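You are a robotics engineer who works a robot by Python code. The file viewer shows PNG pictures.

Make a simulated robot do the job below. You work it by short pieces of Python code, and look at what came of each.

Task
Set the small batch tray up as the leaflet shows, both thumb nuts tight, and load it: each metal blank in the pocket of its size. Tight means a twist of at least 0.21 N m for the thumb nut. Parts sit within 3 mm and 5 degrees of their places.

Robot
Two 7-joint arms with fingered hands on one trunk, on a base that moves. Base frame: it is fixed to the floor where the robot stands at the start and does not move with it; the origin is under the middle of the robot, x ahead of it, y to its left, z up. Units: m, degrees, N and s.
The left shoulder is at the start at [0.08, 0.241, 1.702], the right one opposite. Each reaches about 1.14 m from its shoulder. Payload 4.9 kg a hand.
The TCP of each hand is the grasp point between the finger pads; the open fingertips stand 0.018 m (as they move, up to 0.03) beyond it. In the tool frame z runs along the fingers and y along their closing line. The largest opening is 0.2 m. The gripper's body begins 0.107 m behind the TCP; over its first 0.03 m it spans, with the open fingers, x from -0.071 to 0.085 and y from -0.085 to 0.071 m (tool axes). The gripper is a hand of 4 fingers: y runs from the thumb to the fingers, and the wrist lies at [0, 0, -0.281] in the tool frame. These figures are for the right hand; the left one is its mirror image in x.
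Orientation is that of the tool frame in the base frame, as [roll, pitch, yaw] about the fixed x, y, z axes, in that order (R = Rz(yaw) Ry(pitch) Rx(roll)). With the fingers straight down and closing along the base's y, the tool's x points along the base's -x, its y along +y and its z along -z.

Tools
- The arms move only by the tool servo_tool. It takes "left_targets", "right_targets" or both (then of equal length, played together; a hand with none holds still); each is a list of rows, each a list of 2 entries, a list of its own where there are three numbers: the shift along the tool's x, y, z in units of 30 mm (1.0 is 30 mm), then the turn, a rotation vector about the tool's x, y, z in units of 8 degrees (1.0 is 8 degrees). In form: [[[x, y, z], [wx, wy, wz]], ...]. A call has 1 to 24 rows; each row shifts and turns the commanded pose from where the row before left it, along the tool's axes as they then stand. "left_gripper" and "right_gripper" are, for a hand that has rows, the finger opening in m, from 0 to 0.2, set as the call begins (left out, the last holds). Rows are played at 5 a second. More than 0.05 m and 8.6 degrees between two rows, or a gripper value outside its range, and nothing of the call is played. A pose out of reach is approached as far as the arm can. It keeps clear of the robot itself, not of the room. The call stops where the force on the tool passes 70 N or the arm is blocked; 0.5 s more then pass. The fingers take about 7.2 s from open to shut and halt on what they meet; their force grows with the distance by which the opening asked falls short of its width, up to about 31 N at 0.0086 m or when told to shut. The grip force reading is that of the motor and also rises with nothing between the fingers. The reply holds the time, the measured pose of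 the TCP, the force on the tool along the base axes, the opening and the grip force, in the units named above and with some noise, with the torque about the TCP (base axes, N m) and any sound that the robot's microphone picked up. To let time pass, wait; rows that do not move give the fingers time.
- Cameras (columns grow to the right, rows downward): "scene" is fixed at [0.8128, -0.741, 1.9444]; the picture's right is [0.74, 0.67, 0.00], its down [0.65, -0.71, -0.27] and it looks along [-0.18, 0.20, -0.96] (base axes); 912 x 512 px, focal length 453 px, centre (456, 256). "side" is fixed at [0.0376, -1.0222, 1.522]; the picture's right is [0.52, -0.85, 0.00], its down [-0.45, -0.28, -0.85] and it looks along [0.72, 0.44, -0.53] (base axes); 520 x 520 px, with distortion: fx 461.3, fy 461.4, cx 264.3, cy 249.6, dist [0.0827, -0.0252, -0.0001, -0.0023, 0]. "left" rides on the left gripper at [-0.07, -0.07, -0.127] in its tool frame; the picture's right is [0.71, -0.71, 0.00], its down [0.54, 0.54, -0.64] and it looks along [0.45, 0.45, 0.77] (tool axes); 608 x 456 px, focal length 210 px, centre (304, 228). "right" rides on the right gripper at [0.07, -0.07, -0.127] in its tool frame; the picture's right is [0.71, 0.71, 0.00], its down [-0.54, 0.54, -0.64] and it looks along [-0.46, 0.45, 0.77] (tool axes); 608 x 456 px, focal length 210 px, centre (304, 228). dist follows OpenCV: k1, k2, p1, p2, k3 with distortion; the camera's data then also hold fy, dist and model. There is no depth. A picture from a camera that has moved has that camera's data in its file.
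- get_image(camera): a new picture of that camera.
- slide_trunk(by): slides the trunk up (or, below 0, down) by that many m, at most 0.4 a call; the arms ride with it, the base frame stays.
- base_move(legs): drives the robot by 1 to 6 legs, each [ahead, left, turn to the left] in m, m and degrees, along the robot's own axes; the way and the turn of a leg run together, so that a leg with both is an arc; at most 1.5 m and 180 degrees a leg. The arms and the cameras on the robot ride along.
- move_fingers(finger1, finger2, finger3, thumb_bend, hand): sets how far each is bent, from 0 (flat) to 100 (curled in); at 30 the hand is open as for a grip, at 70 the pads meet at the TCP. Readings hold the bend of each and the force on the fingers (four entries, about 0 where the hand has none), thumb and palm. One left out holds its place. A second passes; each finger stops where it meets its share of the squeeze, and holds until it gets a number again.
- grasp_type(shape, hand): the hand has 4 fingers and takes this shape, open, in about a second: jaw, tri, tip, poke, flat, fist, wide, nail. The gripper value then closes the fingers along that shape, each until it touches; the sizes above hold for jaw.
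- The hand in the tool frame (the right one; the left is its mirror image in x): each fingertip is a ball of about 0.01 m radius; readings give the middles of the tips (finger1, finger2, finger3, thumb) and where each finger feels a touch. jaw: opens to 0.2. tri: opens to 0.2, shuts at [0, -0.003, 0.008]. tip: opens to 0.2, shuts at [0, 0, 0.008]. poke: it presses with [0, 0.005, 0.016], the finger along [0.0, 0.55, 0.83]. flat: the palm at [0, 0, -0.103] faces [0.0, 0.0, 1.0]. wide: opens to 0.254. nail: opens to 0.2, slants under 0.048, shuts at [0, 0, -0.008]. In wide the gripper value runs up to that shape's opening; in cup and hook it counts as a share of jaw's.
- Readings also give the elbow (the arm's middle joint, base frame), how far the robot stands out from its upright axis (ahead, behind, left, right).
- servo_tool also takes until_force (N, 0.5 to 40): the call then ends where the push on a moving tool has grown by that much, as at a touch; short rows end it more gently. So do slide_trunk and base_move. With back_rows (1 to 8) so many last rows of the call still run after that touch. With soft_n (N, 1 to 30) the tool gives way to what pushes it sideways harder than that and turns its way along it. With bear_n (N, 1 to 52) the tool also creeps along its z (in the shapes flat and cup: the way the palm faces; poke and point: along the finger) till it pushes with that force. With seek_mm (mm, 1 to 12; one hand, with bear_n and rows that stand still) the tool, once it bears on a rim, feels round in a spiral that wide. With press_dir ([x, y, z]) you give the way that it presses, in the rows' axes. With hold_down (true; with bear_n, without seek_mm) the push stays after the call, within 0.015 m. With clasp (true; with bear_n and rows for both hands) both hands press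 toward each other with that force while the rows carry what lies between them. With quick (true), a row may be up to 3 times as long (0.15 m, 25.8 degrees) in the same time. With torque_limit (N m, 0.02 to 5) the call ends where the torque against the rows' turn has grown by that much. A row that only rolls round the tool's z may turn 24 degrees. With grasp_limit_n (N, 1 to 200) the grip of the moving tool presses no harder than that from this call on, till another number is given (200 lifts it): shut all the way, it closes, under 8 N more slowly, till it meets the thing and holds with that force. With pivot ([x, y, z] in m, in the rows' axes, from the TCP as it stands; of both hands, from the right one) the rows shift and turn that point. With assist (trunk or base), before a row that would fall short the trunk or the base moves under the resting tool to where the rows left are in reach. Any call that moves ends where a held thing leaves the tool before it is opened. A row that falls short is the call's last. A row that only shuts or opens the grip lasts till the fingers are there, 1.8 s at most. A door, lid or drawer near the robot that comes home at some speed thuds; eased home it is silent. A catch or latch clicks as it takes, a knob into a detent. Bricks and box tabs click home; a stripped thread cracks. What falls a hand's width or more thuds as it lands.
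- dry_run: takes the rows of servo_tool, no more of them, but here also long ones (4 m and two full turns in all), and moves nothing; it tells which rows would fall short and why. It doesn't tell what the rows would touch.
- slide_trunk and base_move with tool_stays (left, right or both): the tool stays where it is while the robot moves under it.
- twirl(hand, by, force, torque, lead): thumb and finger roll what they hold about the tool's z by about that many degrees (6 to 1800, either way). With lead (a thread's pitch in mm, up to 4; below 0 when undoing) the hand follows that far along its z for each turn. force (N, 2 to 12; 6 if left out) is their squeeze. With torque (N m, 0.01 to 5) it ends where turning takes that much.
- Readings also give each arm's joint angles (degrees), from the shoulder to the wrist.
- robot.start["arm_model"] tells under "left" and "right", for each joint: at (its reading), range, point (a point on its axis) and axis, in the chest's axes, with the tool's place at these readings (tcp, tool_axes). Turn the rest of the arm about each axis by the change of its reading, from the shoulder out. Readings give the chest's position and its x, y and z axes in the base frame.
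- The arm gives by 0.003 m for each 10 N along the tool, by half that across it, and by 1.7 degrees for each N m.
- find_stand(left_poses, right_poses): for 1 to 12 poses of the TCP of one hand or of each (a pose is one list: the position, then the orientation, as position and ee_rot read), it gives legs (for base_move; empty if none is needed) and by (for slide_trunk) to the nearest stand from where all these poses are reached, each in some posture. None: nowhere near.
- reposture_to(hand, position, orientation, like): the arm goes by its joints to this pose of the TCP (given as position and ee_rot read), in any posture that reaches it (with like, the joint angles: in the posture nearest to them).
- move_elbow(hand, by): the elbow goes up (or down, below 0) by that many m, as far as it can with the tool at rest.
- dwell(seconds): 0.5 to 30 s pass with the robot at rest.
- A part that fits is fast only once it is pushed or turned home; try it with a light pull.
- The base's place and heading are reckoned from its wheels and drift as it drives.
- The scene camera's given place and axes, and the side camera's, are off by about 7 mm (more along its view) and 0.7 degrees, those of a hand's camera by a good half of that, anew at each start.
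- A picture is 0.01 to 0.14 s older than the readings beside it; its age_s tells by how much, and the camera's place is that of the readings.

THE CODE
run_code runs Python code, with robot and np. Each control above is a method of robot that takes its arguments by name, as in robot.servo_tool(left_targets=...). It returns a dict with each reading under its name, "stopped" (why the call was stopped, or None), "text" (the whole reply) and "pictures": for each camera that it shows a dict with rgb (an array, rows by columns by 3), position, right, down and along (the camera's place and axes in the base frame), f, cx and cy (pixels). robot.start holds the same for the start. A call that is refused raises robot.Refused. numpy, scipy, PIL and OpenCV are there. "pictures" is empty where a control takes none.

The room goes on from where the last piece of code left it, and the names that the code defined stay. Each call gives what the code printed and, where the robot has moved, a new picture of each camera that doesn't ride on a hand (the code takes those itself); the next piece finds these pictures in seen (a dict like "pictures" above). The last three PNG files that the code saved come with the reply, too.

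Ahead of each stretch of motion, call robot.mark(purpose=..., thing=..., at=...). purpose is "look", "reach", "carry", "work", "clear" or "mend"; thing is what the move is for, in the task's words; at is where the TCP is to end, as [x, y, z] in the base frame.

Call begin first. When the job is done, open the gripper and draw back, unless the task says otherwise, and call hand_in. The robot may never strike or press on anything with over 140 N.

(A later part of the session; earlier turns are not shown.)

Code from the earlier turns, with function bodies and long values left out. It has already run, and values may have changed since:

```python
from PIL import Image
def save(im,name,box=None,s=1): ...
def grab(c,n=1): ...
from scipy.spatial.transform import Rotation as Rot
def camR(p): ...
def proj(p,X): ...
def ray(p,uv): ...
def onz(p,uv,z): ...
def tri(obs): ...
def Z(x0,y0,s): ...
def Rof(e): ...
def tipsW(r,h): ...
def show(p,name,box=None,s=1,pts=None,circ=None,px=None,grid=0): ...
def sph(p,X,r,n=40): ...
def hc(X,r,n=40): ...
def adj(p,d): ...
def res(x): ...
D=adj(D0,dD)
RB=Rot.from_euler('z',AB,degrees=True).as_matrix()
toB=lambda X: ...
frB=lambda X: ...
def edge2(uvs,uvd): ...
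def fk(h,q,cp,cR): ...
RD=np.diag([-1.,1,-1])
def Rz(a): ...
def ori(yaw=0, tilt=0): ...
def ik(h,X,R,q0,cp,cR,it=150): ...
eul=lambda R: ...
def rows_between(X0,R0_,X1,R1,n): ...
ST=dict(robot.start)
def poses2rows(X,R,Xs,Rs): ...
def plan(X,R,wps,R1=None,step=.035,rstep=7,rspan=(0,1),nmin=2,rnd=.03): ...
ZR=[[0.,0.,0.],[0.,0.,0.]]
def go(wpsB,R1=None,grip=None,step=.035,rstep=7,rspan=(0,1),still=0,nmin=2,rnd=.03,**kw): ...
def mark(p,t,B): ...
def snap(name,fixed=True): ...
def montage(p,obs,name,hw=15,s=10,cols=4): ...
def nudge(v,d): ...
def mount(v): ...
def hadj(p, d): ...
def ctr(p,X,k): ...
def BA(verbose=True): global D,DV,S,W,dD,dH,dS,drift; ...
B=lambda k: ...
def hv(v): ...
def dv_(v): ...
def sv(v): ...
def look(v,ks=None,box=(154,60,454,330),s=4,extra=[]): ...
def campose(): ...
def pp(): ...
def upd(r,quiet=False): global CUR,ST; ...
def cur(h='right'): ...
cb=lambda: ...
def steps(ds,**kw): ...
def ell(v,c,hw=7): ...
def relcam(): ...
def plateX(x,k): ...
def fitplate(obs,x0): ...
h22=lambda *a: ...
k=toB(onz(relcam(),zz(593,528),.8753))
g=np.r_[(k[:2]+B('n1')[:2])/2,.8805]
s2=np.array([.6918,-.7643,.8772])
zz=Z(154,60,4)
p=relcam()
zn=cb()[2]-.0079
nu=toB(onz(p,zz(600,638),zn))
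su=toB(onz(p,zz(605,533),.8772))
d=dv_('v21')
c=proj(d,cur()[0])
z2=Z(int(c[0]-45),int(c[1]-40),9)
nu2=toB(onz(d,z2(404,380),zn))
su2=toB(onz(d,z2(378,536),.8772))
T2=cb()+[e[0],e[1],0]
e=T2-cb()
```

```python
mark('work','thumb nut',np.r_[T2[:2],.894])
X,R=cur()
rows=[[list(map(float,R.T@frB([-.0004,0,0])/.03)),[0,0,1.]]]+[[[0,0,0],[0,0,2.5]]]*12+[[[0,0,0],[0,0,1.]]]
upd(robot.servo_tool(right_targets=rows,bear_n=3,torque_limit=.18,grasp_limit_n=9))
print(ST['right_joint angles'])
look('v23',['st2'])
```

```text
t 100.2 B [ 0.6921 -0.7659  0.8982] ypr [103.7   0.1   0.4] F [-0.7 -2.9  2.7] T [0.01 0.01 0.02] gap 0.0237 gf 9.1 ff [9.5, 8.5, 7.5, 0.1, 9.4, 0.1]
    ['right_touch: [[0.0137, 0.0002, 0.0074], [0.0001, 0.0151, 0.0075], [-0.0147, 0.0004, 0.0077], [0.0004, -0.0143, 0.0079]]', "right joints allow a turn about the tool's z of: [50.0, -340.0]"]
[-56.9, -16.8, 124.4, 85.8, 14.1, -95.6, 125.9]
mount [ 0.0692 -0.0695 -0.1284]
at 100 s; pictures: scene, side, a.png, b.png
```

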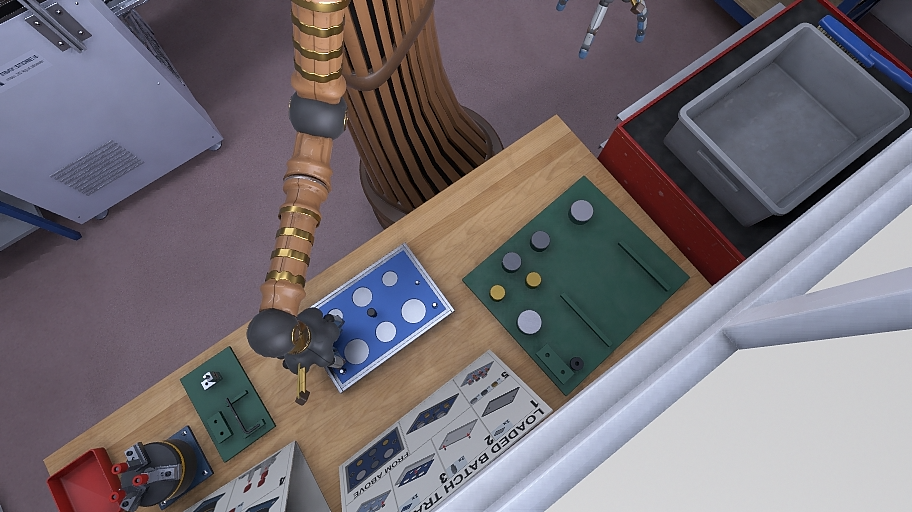

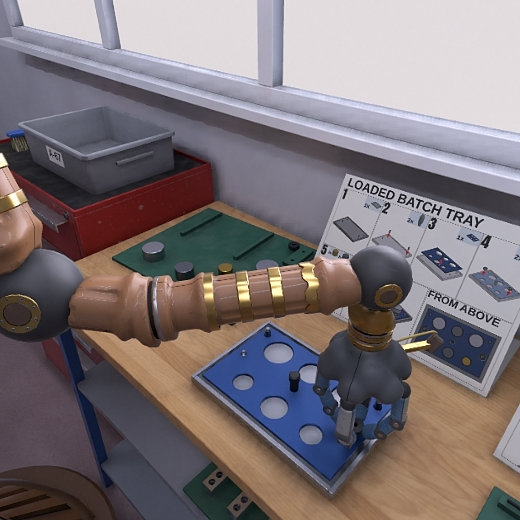

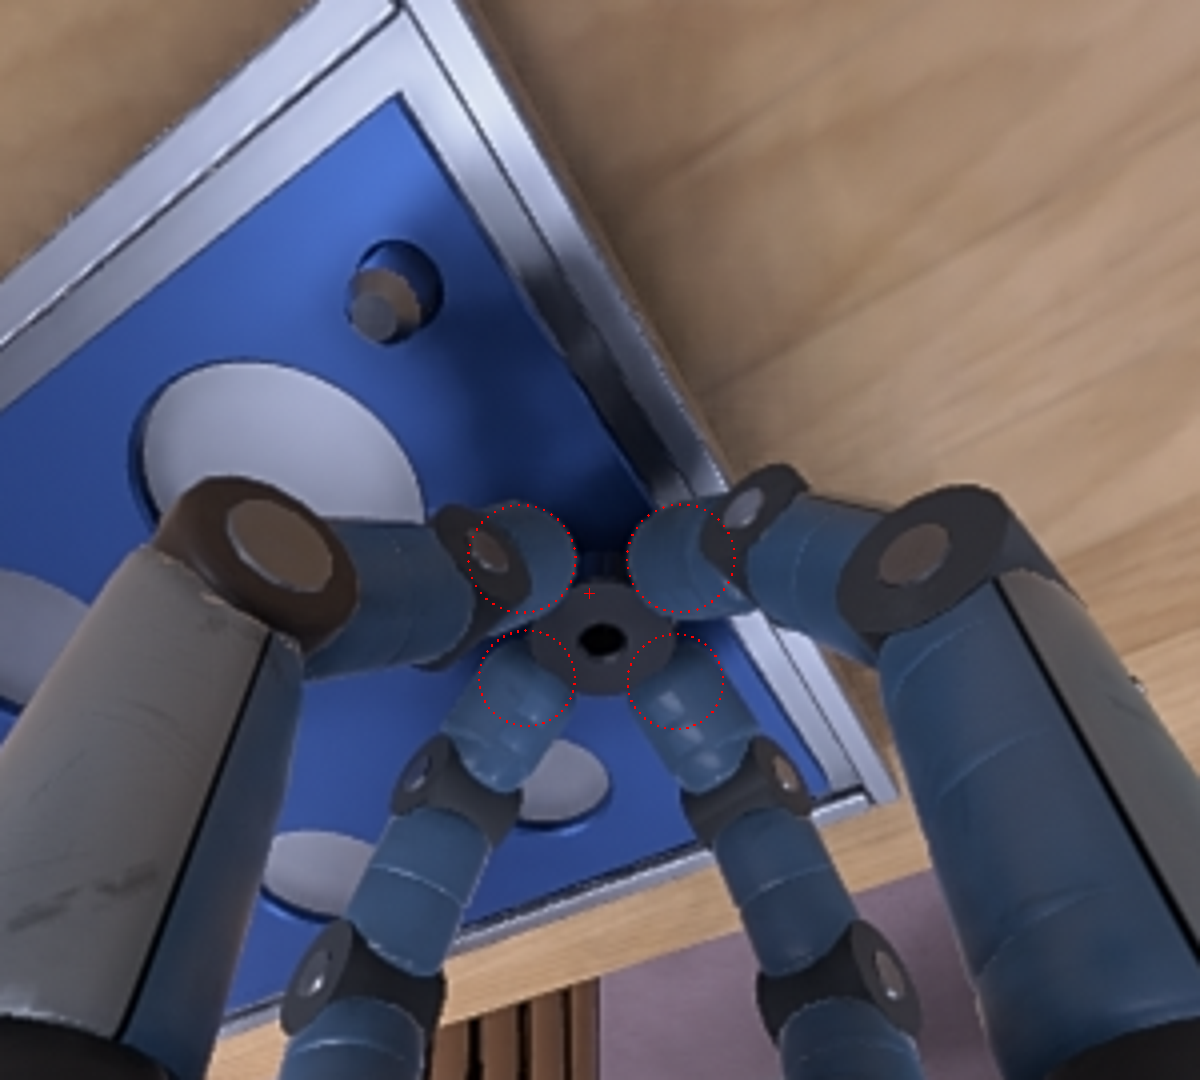

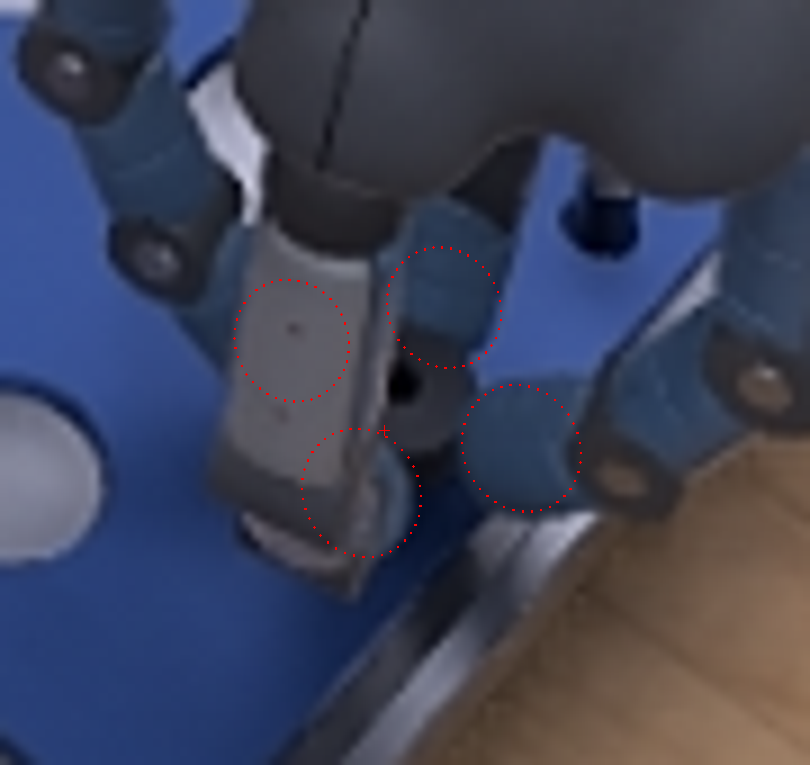

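```python
z0=cb()[2]
steps([[0,-.0004,.0012],[0,0,.0012]]+[[0,0,0]]*2)
def roll(deg,mx=22):
    n=int(np.ceil((abs(deg)-20)/mx));a=[10]+[(abs(deg)-20)/n]*n+[10]
    return [[[0.,0.,0.],[0.,0.,float(np.sign(deg)*x/8)]] for x in a]
def rewind(deg,C):
    X,R=cur();yaw=Rot.from_matrix(RB.T@R@RD.T).as_euler('zyx',degrees=True)[0]
    rows=[ZR,ZR]+poses2rows(X,R,[frB(C)],[ori(yaw,0)])+roll(-deg,23.5)
    return upd(robot.servo_tool(right_targets=rows,right_gripper=.036))
def stroke(deg,gl=5,tl=.13,mx=20):
    upd(robot.servo_tool(right_targets=[ZR],right_gripper=0.,grasp_limit_n=gl))
    return upd(robot.servo_tool(right_targets=roll(deg,mx),bear_n=2,torque_limit=tl))
if ST['right_ft_force'][2]<-1.2 and cb()[2]-z0<.0018:
    C2=np.array([.6911,-.7657,.8978])
    rewind(280,C2);stroke(290)
    look('v24',['st2'])
```

```text
t 101.0 B [ 0.6918 -0.7662  0.8988] ypr [104.    0.3   0.5] F [-2.8 -2.4 -2. ] T [-0.04  0.07 -0.02] gap 0.0232 gf 9.2 ff [8.6, 9.2, 7.2, 0.0, 7.8, 0.1]
    ['right_touch: [[0.014, -0.0006, 0.0081], [0.0018, 0.0146, 0.0091], [-0.0153, 0.0012, 0.0078], [-0.0004, -0.0146, 0.0074]]', "right joints allow a turn about the tool's z of: [50.0, -340.0]"]
t 105.8 B [ 0.6902 -0.765   0.8979] ypr [24.2 -0.1 -0.2] F [-0.1  0.1 -0.1] T [0.01 0.03 0.03] gap 0.0367 gf 0.1 ff [0.1, 0.0, 0.0, 0.0, 0.0, 0.0]
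    ["right joints allow a turn about the tool's z of: [330.0, -60.0]"]
t 107.1 B [ 0.6905 -0.7648  0.8974] ypr [24.  -0.1 -0.2] F [-0.3  0.4  0.4] T [-0.03 -0.01 -0.02] gap 0.0282 gf 5.1 ff [3.7, 4.7, 4.1, 0.0, 4.5, 0.0]
    ['right_touch: [[0.0152, -0.0021, 0.0074], [0.0007, 0.0148, 0.0076], [-0.0148, -0.0004, 0.0071], [-0.0011, -0.0162, 0.0077]]', "right joints allow a turn about the tool's z of: [330.0, -60.0]"]
t 111.7 B [ 0.6898 -0.7647  0.896 ] ypr [93.8 -0.  -0.2] F [ 0.3 -1.   3.5] T [-0.   -0.03  0.05] gap 0.0264 gf 4.7 ff [3.6, 5.0, 3.9, 0.1, 4.9, 0.0]
    ['right_touch: [[0.0151, 0.0013, 0.0078], [0.0026, 0.0149, 0.0084], [-0.0141, 0.002, 0.0077], [-0.0014, -0.0154, 0.0076]]', "right joints allow a turn about the tool's z of: [40.0, -350.0]"]
mount [ 0.069  -0.0676 -0.1277]
at 112 s; pictures: scene, side, a.png, b.png
```

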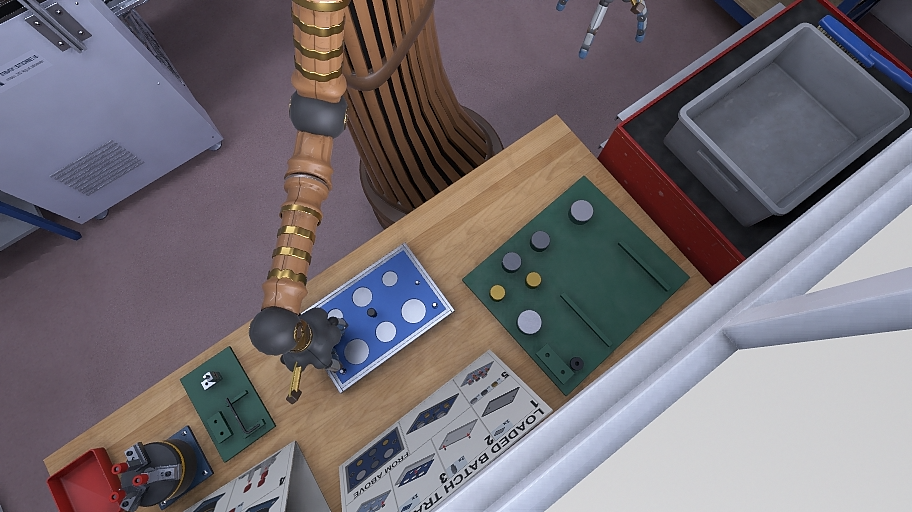

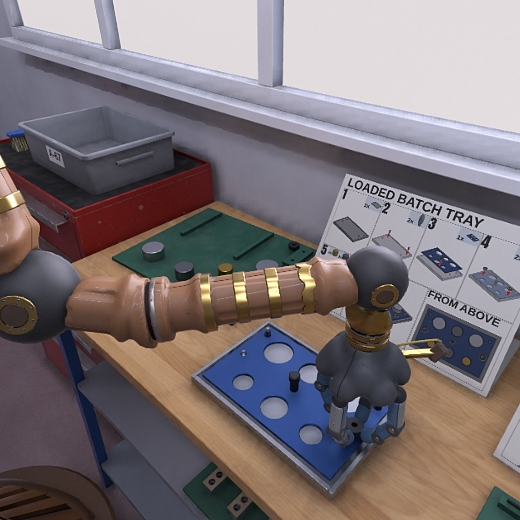

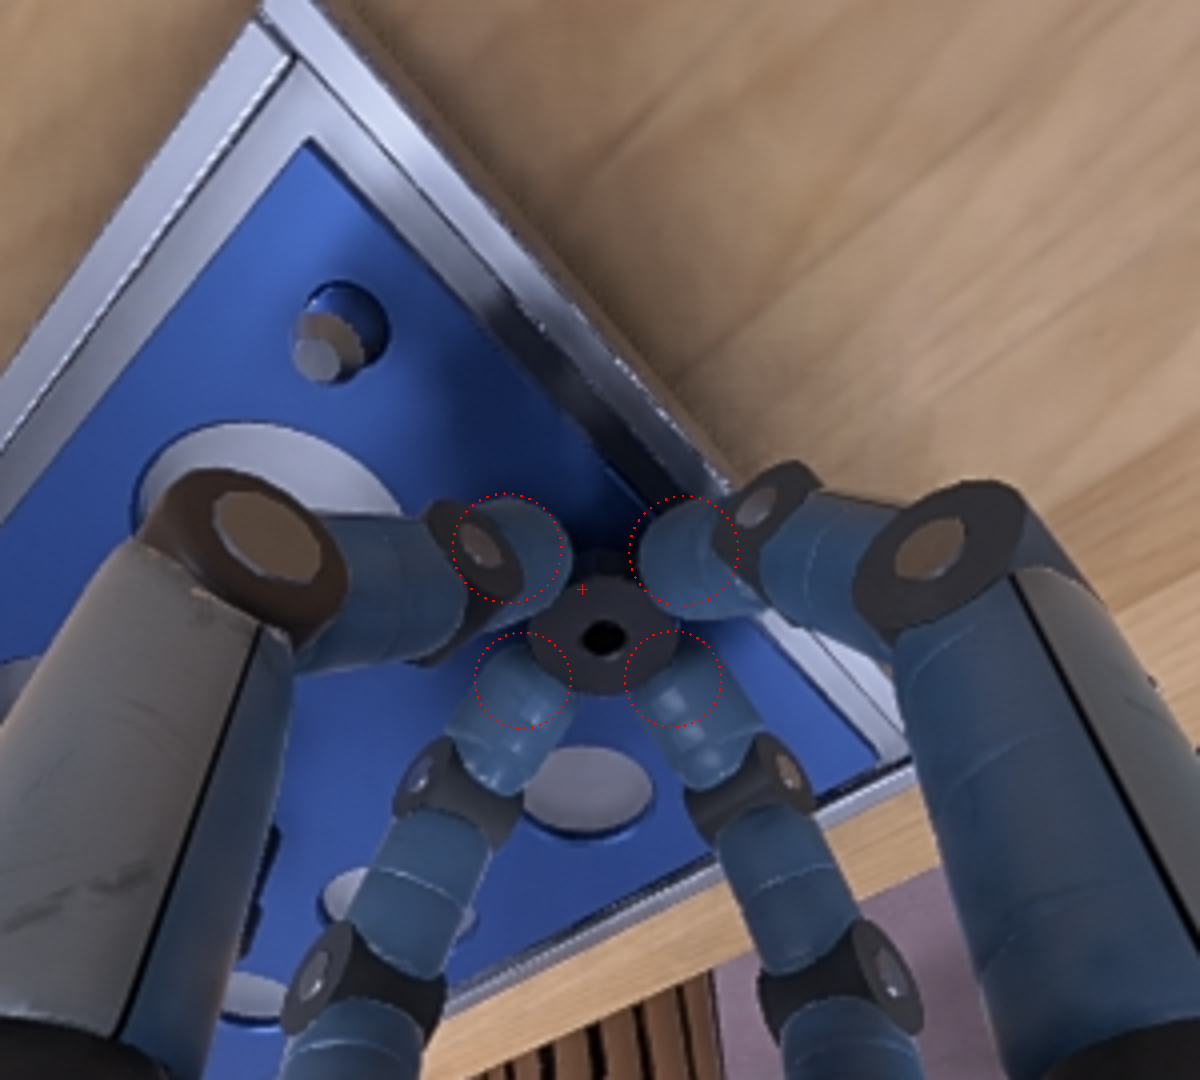

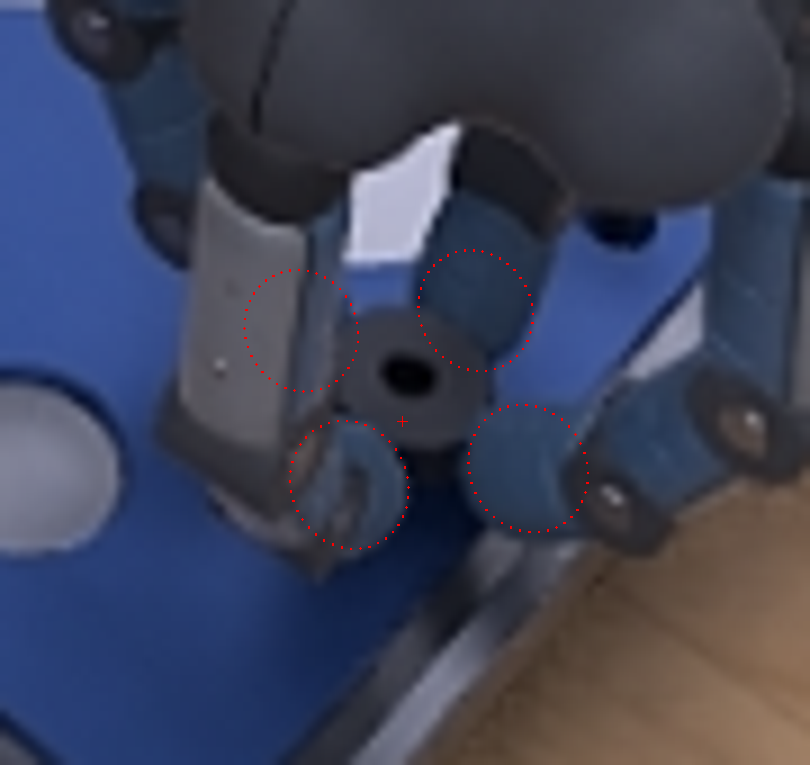

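```python
def nuth(d,s):
    # height of the nut's top from the dark bore in the side picture
    c=proj(d,frB(np.r_[s[:2],.888]));x0,y0=int(c[0])-5,int(c[1])-5
    im=d['rgb'][y0:y0+11,x0:x0+11].astype(float).mean(2);w=np.clip(np.median(im)*.7-im,0,None)
    yy,xx=np.mgrid[:11,:11];return np.array([x0+.5+(w*xx).sum()/w.sum(),y0+.5+(w*yy).sum()/w.sum()])
for v in ['v22','v24']: print(v,nuth(dv_(v),s2))
print([proj(D,frB(np.r_[.6931,-.7635,z])) for z in (.887,.892)])
rewind(290,np.r_[.6908,-.7653,cb()[2]]);r=stroke(290)
snap('v25');print(nuth(dv_('v25'),s2))
```

```text
v22 [354.6553 424.0063]
v24 [354.5276 424.8399]
[array([354.5711, 425.5273]), array([354.858 , 423.4592])]
t 116.4 B [ 0.6905 -0.7643  0.896 ] ypr [24.1 -0.2  0.3] F [0.3 0.2 0.7] T [ 0.04 -0.    0.01] gap 0.0363 gf 0.0 ff [0.0, 0.0, 0.1, 0.0, 0.0, 0.0]
    ["right joints allow a turn about the tool's z of: [330.0, -60.0]"]
t 117.7 B [ 0.6909 -0.7655  0.8952] ypr [23.9 -0.3  0.1] F [-0.1  0.3  0.9] T [-0.    0.01  0.03] gap 0.0255 gf 3.7 ff [3.9, 3.2, 2.8, 0.0, 3.9, 0.1]
    ['right_touch: [[0.0149, 0.0007, 0.0079], [-0.0013, 0.0141, 0.009], [-0.0132, 0.0003, 0.0077], [0.0009, -0.015, 0.0084]]', "right joints allow a turn about the tool's z of: [330.0, -60.0]"]
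t 122.5 B [ 0.6899 -0.7655  0.8941] ypr [93.9 -0.2 -0.2] F [-1.7 -1.6  3.3] T [ 0.02 -0.02  0.03] gap 0.0261 gf 5.1 ff [5.7, 5.5, 3.7, 0.0, 5.5, 0.0]
    ['right_touch: [[0.0147, 0.0012, 0.0078], [-0.0009, 0.0152, 0.0081], [-0.0136, 0.0001, 0.0083], [0.0005, -0.015, 0.0076]]', "right joints allow a turn about the tool's z of: [40.0, -350.0]"]
[354.4769 425.1436]
at 122 s; pictures: scene, side
```

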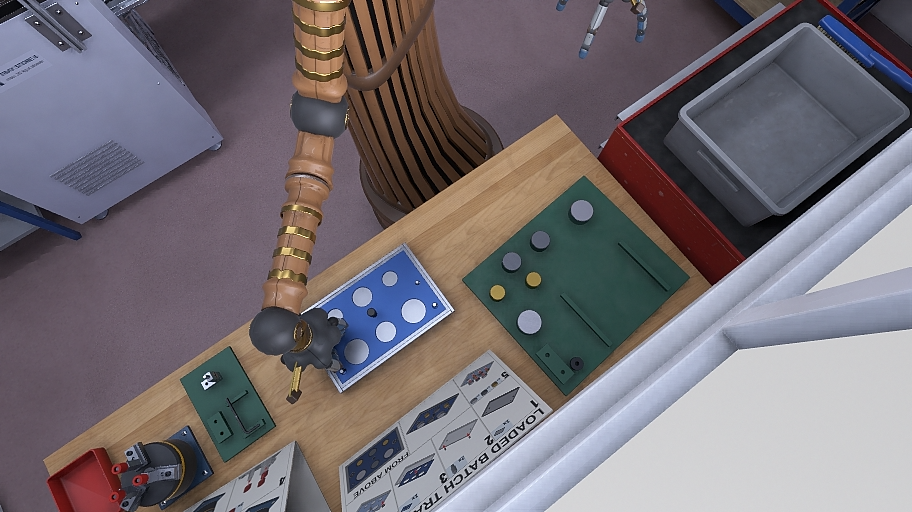

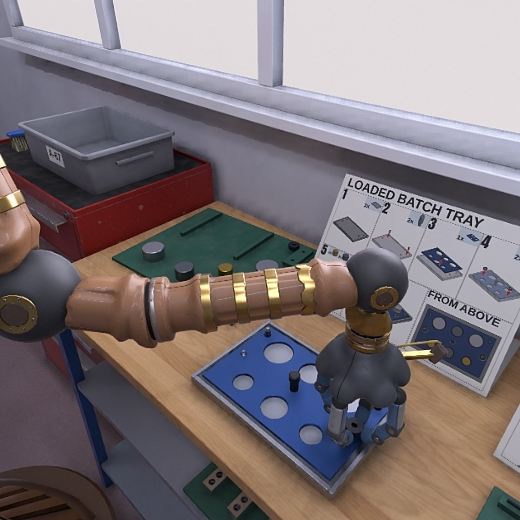

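```python
rewind(290,np.r_[.6905,-.7655,.8958]);r=stroke(290)
snap('v26');print(nuth(dv_('v26'),s2))
```

```text
t 127.1 B [ 0.6909 -0.7653  0.8949] ypr [24.3  0.2 -0.1] F [ 0.4 -0.   1.2] T [-0.03 -0.01  0.04] gap 0.036 gf 0.0 ff [0.1, 0.1, 0.0, 0.0, 0.0, 0.0]
    ["right joints allow a turn about the tool's z of: [330.0, -60.0]"]
t 128.3 B [ 0.691  -0.7661  0.895 ] ypr [23.9  0.2 -0.1] F [-1.2 -0.6 -0.2] T [ 0.01  0.01 -0.02] gap 0.0257 gf 3.1 ff [4.4, 2.9, 2.5, 0.0, 3.7, 0.0]
    ['right_touch: [[0.0155, -0.0004, 0.0082], [-0.0002, 0.0148, 0.0078], [-0.0152, -0.0003, 0.0077], [0.0, -0.0152, 0.0082]]', "right joints allow a turn about the tool's z of: [330.0, -60.0]"]
t 132.9 B [ 0.691  -0.7651  0.8934] ypr [93.6  0.   0. ] F [-0.9 -3.9  1.1] T [-0.05 -0.    0.02] gap 0.0264 gf 4.9 ff [5.3, 4.9, 3.8, 0.1, 4.6, 0.0]
    ['right_touch: [[0.0148, -0.0011, 0.0081], [0.0009, 0.0149, 0.007], [-0.0132, 0.0013, 0.0072], [-0.0005, -0.014, 0.0088]]', "right joints allow a turn about the tool's z of: [40.0, -350.0]"]
[354.4557 425.5506]
at 133 s; pictures: scene, side
```

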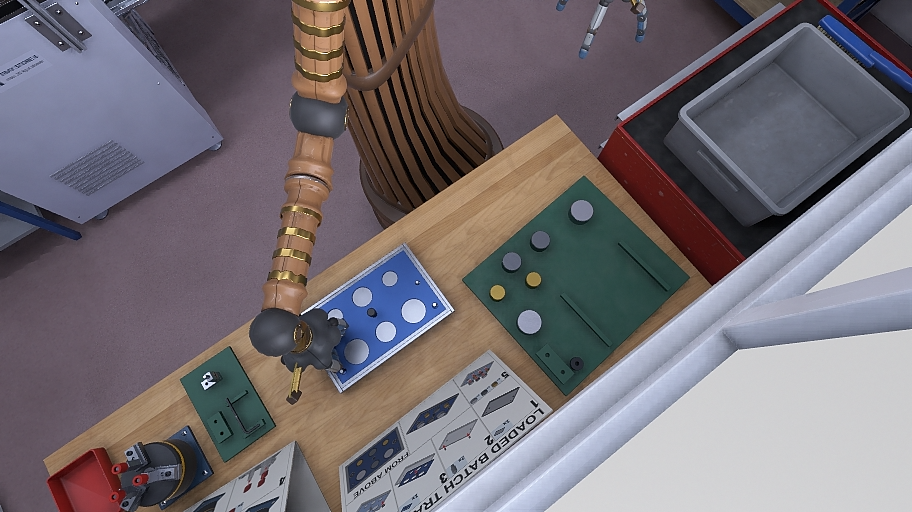

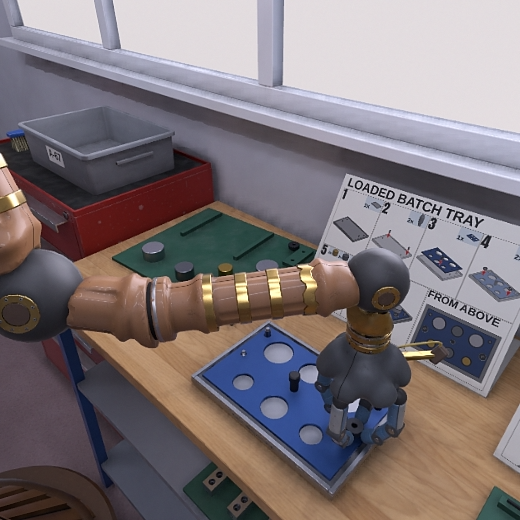

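```python
rewind(290,np.r_[.6908,-.7657,.8952]);r=stroke(290,mx=16)
snap('v27');print(nuth(dv_('v27'),s2))
```

```text
t 137.6 B [ 0.6914 -0.7655  0.8949] ypr [24.1  0.2  0. ] F [-0.3 -0.1 -0.4] T [0.02 0.04 0.03] gap 0.0367 gf 0.0 ff [0.1, 0.0, 0.0, 0.0, 0.0, 0.0]
    ["right joints allow a turn about the tool's z of: [330.0, -60.0]"]
t 138.9 B [ 0.6914 -0.765   0.8939] ypr [24.   0.3 -0. ] F [-1.4  0.6  0.1] T [ 0.01 -0.02 -0.01] gap 0.0266 gf 5.0 ff [4.6, 5.3, 4.3, 0.1, 3.8, 0.0]
    ['right_touch: [[0.0155, -0.0001, 0.0079], [0.0006, 0.0147, 0.0081], [-0.0141, 0.0, 0.0076], [0.0006, -0.015, 0.0085]]', "right joints allow a turn about the tool's z of: [330.0, -60.0]"]
t 143.4 B [ 0.6905 -0.7654  0.8924] ypr [93.8  0.2  0.3] F [-0.7  1.1  1. ] T [-0.01  0.02  0.02] gap 0.0264 gf 4.8 ff [4.3, 5.3, 5.1, 0.0, 3.4, 0.0]
    ['right_touch: [[0.015, 0.0007, 0.0078], [0.0006, 0.0146, 0.0078], [-0.0139, 0.0001, 0.0081], [0.0, -0.0148, 0.0069]]', "right joints allow a turn about the tool's z of: [40.0, -350.0]"]
[354.4606 425.9058]
at 143 s; pictures: scene, side
```

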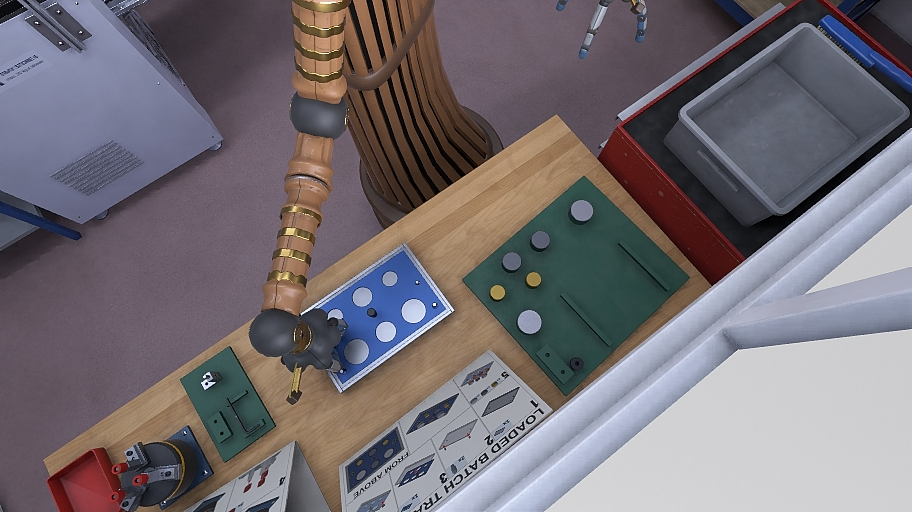

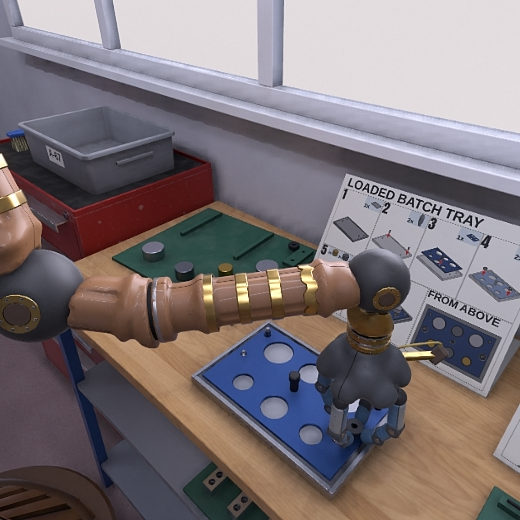

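```python
rewind(290,np.r_[.6906,-.7654,.8945]);r=stroke(290,mx=16)
look('v28',['st2']);print(nuth(dv_('v28'),s2))
```

```text
t 148.2 B [ 0.6908 -0.7646  0.8956] ypr [24.1 -0.2 -0.2] F [ 0.7  0.  -0.1] T [ 0.02 -0.02 -0.04] gap 0.0344 gf 0.0 ff [0.0, 0.0, 0.0, 0.0, 0.1, 0.0]
    ["right joints allow a turn about the tool's z of: [330.0, -60.0]"]
t 149.5 B [ 0.6911 -0.765   0.8954] ypr [24.  -0.2 -0.3] F [-1.2 -1.2 -0.4] T [-0.07 -0.01  0.01] gap 0.0235 gf 4.0 ff [4.0, 3.1, 3.6, 0.0, 4.6, 0.0]
    ['right_touch: [[0.016, 0.001, 0.0098], [-0.0001, 0.0147, 0.008], [-0.0133, 0.0007, 0.0091], [0.0015, -0.0145, 0.0091]]', "right joints allow a turn about the tool's z of: [330.0, -60.0]"]
t 152.8 B [ 0.6901 -0.7659  0.893 ] ypr [-137.4   -0.     0.2] F [-2.3  0.6  1. ] T [-0.02 -0.01  0.15] gap 0.0252 gf 4.6 ff [4.0, 3.7, 5.9, 0.0, 5.6, 0.0]
    ['right_touch: [[0.0139, 0.0011, 0.0079], [-0.001, 0.0149, 0.0079], [-0.0151, -0.0015, 0.0075], [0.0018, -0.0149, 0.0078]]', "right joints allow a turn about the tool's z of: [170.0, -220.0]", 'stopped in row 11 (right hand): the torque grew by the amount asked; the commanded pose is now the measured one']
mount [ 0.0705 -0.0697 -0.1276]
[353.8932 425.9427]
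at 153 s; pictures: scene, side, a.png, b.png
```

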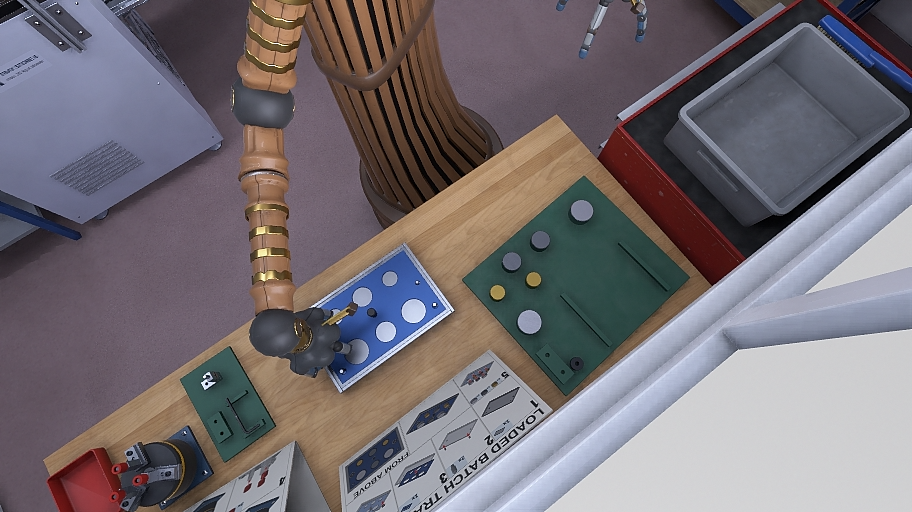

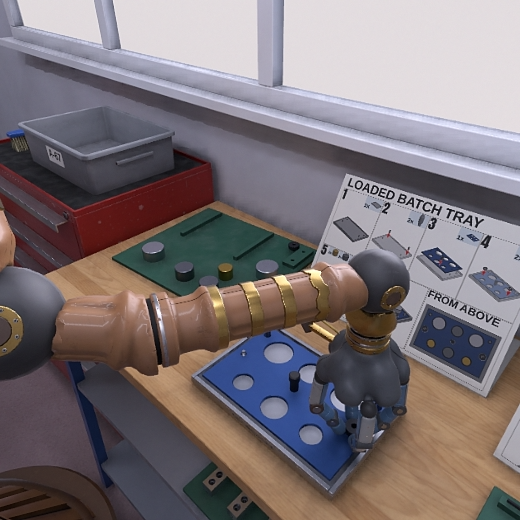

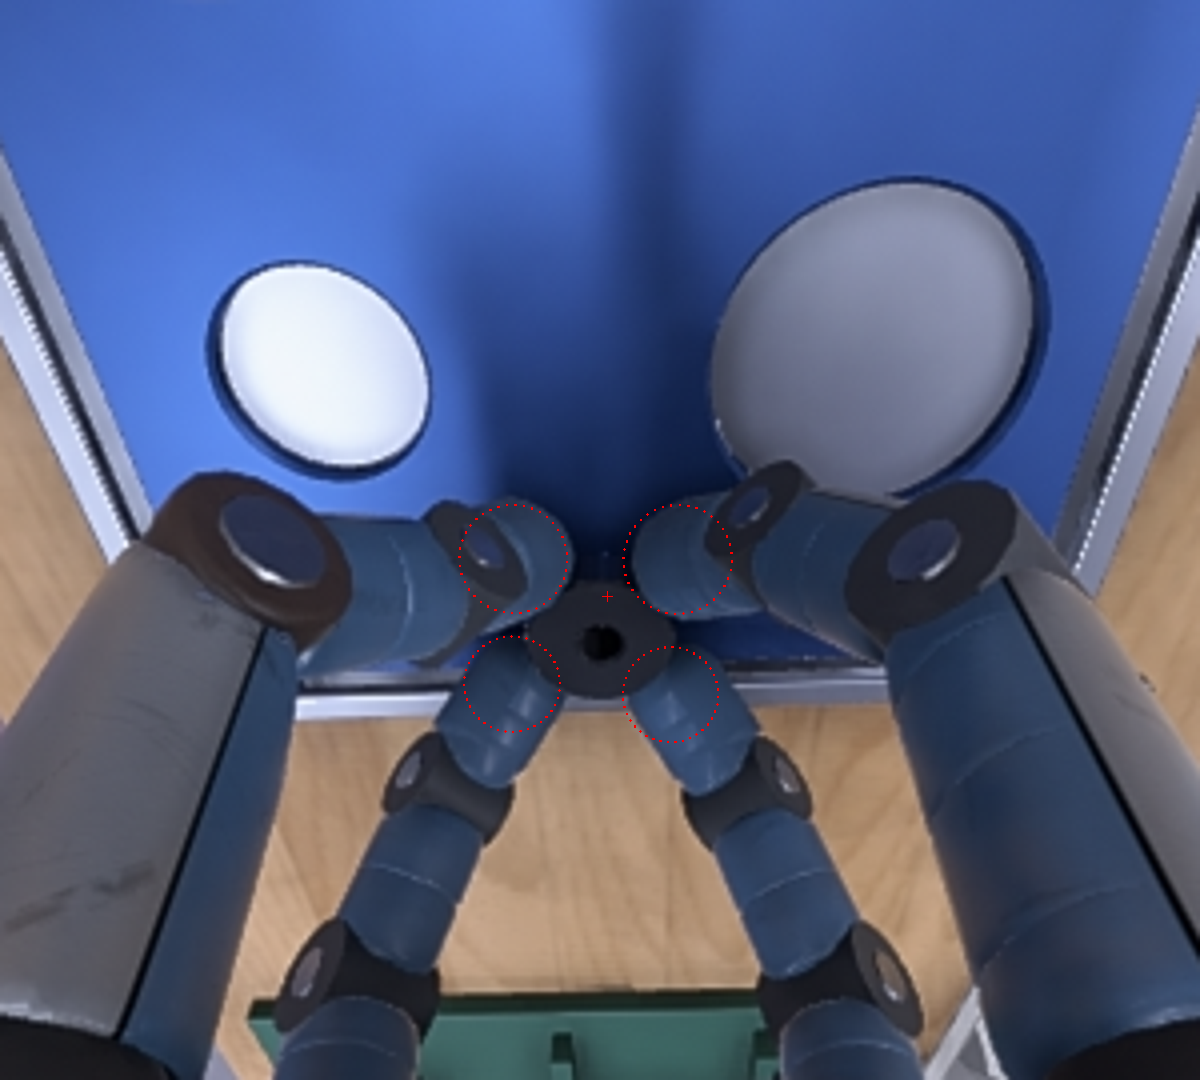

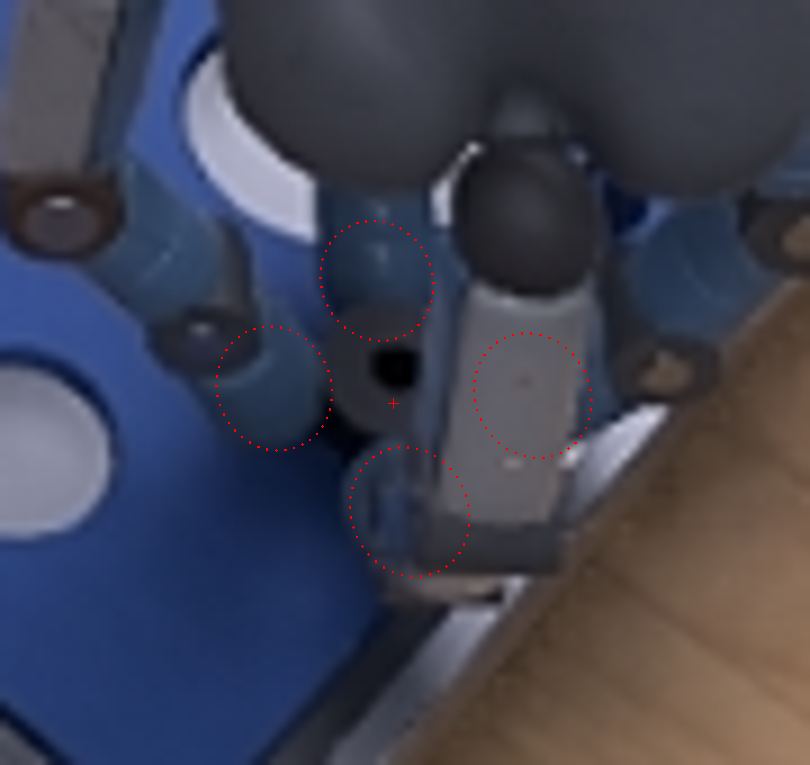

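```python
upd(robot.servo_tool(right_targets=[ZR,ZR,ZR],right_gripper=0.,grasp_limit_n=13))
t0=ST['right_ft_torque'][2]
upd(robot.servo_tool(right_targets=[[[0,0,0],[0,0,1.5/8]]]*22+[ZR,ZR],torque_limit=float(np.clip(.31-t0,.05,.3))))
```

```text
t 153.6 B [ 0.69  -0.766  0.893] ypr [-137.4   -0.     0.2] F [-1.4  1.   0.8] T [ 0.03 -0.03  0.13] gap 0.0245 gf 13.0 ff [10.8, 11.0, 13.0, 0.0, 12.8, 0.0]
    ['right_touch: [[0.0146, 0.0008, 0.0078], [-0.0014, 0.0151, 0.0075], [-0.0154, -0.002, 0.0081], [0.0006, -0.0142, 0.0079]]', "right joints allow a turn about the tool's z of: [170.0, -220.0]"]
t 160.6 B [ 0.6896 -0.7665  0.8929] ypr [-170.5   -0.3    0.1] F [-4.5  2.2  0.4] T [0.03 0.05 0.15] gap 0.0252 gf 13.1 ff [11.8, 10.6, 12.1, 0.1, 14.3, 0.1]
    ['right_touch: [[0.0155, -0.0002, 0.0083], [0.0003, 0.0147, 0.0073], [-0.0144, -0.0002, 0.008], [0.0007, -0.0145, 0.0077]]', "right joints allow a turn about the tool's z of: [130.0, -250.0]"]
at 161 s; pictures: scene, side
```

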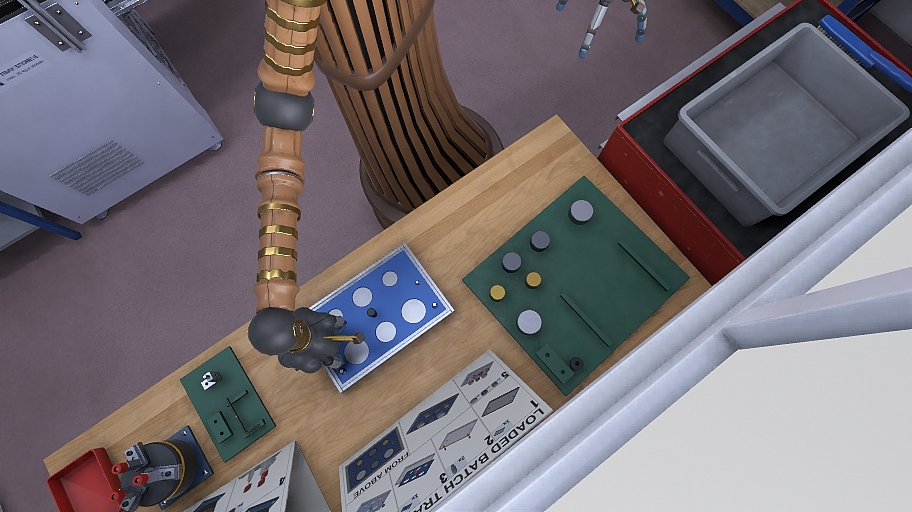

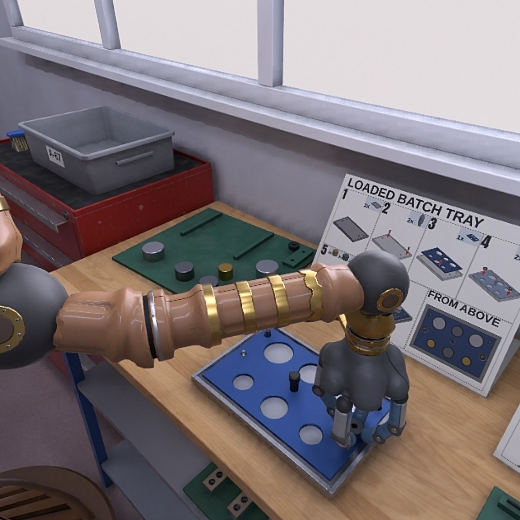

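```python
snap('v29')
X,R=cur()
upd(robot.servo_tool(right_targets=[[list(map(float,R.T@frB([-.0005,.0003,0])/.03)),[0,0,0]],ZR],right_gripper=0.,grasp_limit_n=20))
t0=ST['right_ft_torque'][2]
upd(robot.servo_tool(right_targets=[[[0,0,0],[0,0,3/8]]]*15,torque_limit=float(np.clip(.31-t0,.05,.3))))
snap('v30')
M=Image.new('RGB',(1500,600))
for i,v in enumerate(['v28','v29','v30']):
    p=dict(hv(v));p['rgb']=np.clip(p['rgb'].astype(float)*3,0,255).astype(np.uint8);M.paste(show(p,None,(279,183,329,243),10),(500*i,0))
M.save('c.png')
```

```text
t 161.2 B [ 0.6895 -0.7663  0.8928] ypr [-170.5   -0.3    0.1] F [-3.8 -0.5  0.7] T [-0.01 -0.02  0.2 ] gap 0.0247 gf 20.1 ff [17.4, 16.7, 17.5, 0.1, 19.8, 0.0]
    ['right_touch: [[0.0151, -0.0005, 0.0078], [0.0001, 0.0145, 0.0071], [-0.0141, 0.0013, 0.0071], [0.0011, -0.0141, 0.0079]]', "right joints allow a turn about the tool's z of: [130.0, -250.0]"]
t 162.4 B [ 0.6893 -0.7657  0.8925] ypr [-176.3   -0.2    0.3] F [-1.2  1.   0. ] T [-0.03 -0.04  0.32] gap 0.0244 gf 19.6 ff [20.3, 17.7, 18.4, 0.1, 21.0, 0.0]
    ['right_touch: [[0.0164, 0.0004, 0.0081], [0.0003, 0.0146, 0.0073], [-0.0132, 0.0011, 0.0068], [0.0014, -0.0144, 0.0076]]', "right joints allow a turn about the tool's z of: [130.0, -260.0]", 'stopped in row 4 (right hand): the torque grew by the amount asked; the commanded pose is now the measured one']
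at 162 s; pictures: scene, side, c.png
```

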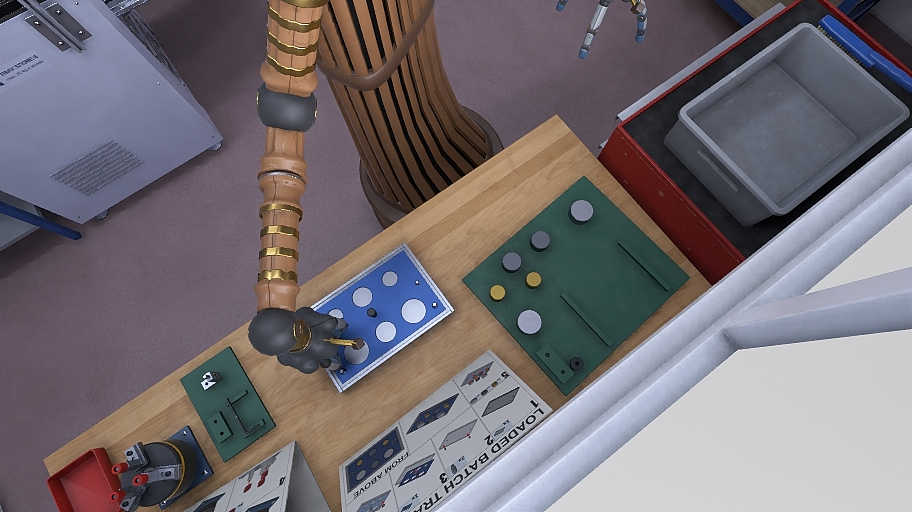

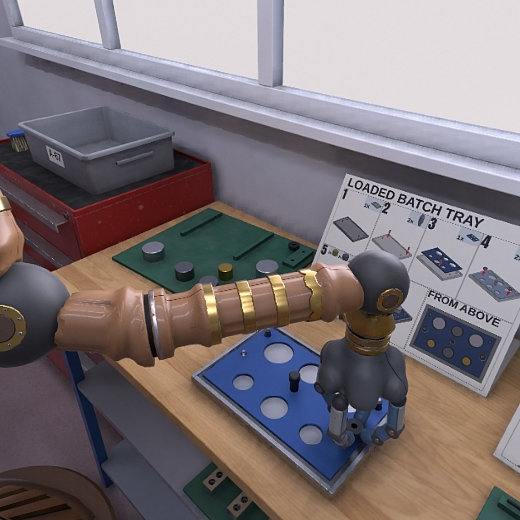

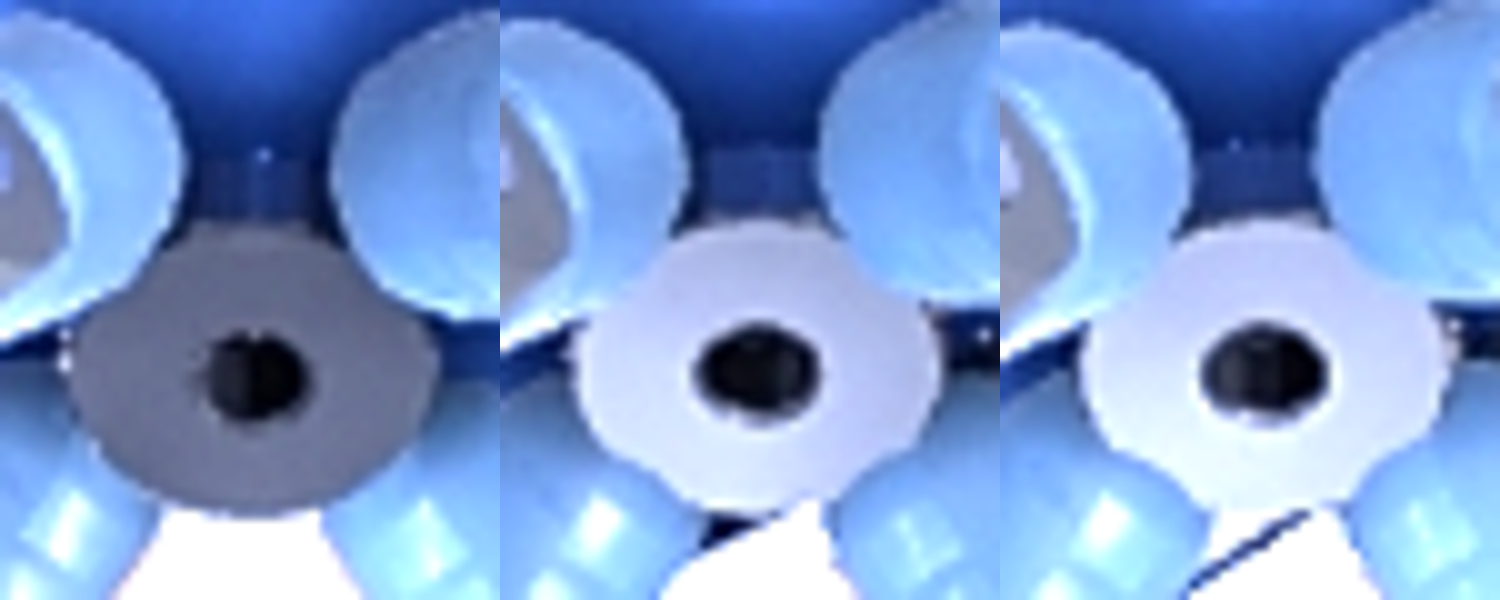

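```python
upd(robot.dwell(seconds=0.5))
upd(robot.dwell(seconds=0.5))
```

```text
t 162.9 B [ 0.6893 -0.7657  0.8926] ypr [-176.2   -0.2    0.3] F [-2.2  0.1  0.1] T [ 0.01 -0.05  0.35] gap 0.0244 gf 19.6 ff [20.5, 17.7, 18.9, 0.0, 20.6, 0.0]
    ['right_touch: [[0.0155, -0.0006, 0.0077], [0.0008, 0.0144, 0.0069], [-0.014, -0.0006, 0.0067], [0.0009, -0.0128, 0.0085]]']
t 163.4 B [ 0.6893 -0.7657  0.8926] ypr [-176.2   -0.2    0.3] F [-1.2 -0.7  0.3] T [ 0.02 -0.04  0.33] gap 0.0244 gf 19.7 ff [19.6, 17.4, 19.4, 0.1, 19.8, 0.1]
    ['right_touch: [[0.0161, -0.0002, 0.0081], [0.0001, 0.0143, 0.0071], [-0.014, -0.0008, 0.007], [0.001, -0.0137, 0.008]]']
at 163 s; pictures: scene, side
```

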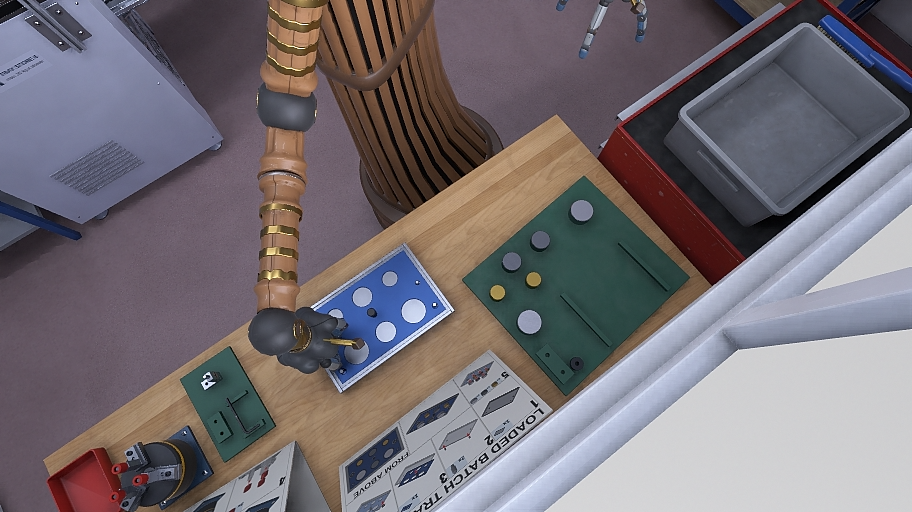

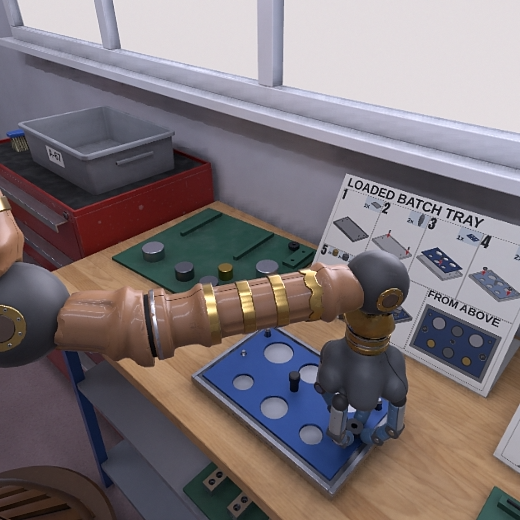

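```python
mark('clear','thumb nut',cb()+[0,0,.06])
upd(robot.servo_tool(right_targets=[ZR],right_gripper=0.036))
mark('reach','thumb nut',B('n2')+[-.025,0,.008])
go([cb()+[0,0,.075],[.78,-.37,.965],[1.025,-.3265,.935]],ori(-90,6.5),grip=.09,rspan=(.1,.85),rnd=.07,step=.04)
upd(robot.move_fingers(finger3=42,finger2=52,thumb_bend=73,hand='right'))
print(ST['right_fingertips'],ST['right_bend'])
look('v31',['n2'])
```

```text
t 164.7 B [ 0.6893 -0.7656  0.892 ] ypr [-176.8   -0.1    0.3] F [-0.6 -0.  -0.5] T [-0.02  0.04  0.01] gap 0.0367 gf 0.1 ff [0.0, 0.0, 0.0, 0.0, 0.0, 0.0]
    ["right joints allow a turn about the tool's z of: [130.0, -260.0]"]
t 170.3 B [ 1.0271 -0.3273  0.9333] ypr [-90.5  -6.7  -0. ] F [-0.1  0.6  0.3] T [-0.   -0.04  0.  ] gap 0.0895 gf 0.1 ff [0.0, 0.0, 0.0, 0.0, 0.0, 0.1]
    ["right joints allow a turn about the tool's z of: [220.0, -170.0]"]
t 171.6 B [ 1.0269 -0.3275  0.9334] ypr [-90.5  -6.7  -0. ] F [0.2 0.8 0.6] T [-0.01 -0.    0.  ] gap 0.0464 gf 0.1 ff [0.0, 0.1, 0.1, 0.0, 0.0, 0.1]
[[0.0552, -0.0001, 0.0088], [0.0001, 0.0541, 0.0074], [-0.0802, 0.0005, 0.0083], [-0.0006, -0.0287, 0.0123]] [52.0, 52.0, 42.0, 66.0]
mount [ 0.0701 -0.0707 -0.1272]
at 172 s; pictures: scene, side, a.png, b.png
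```

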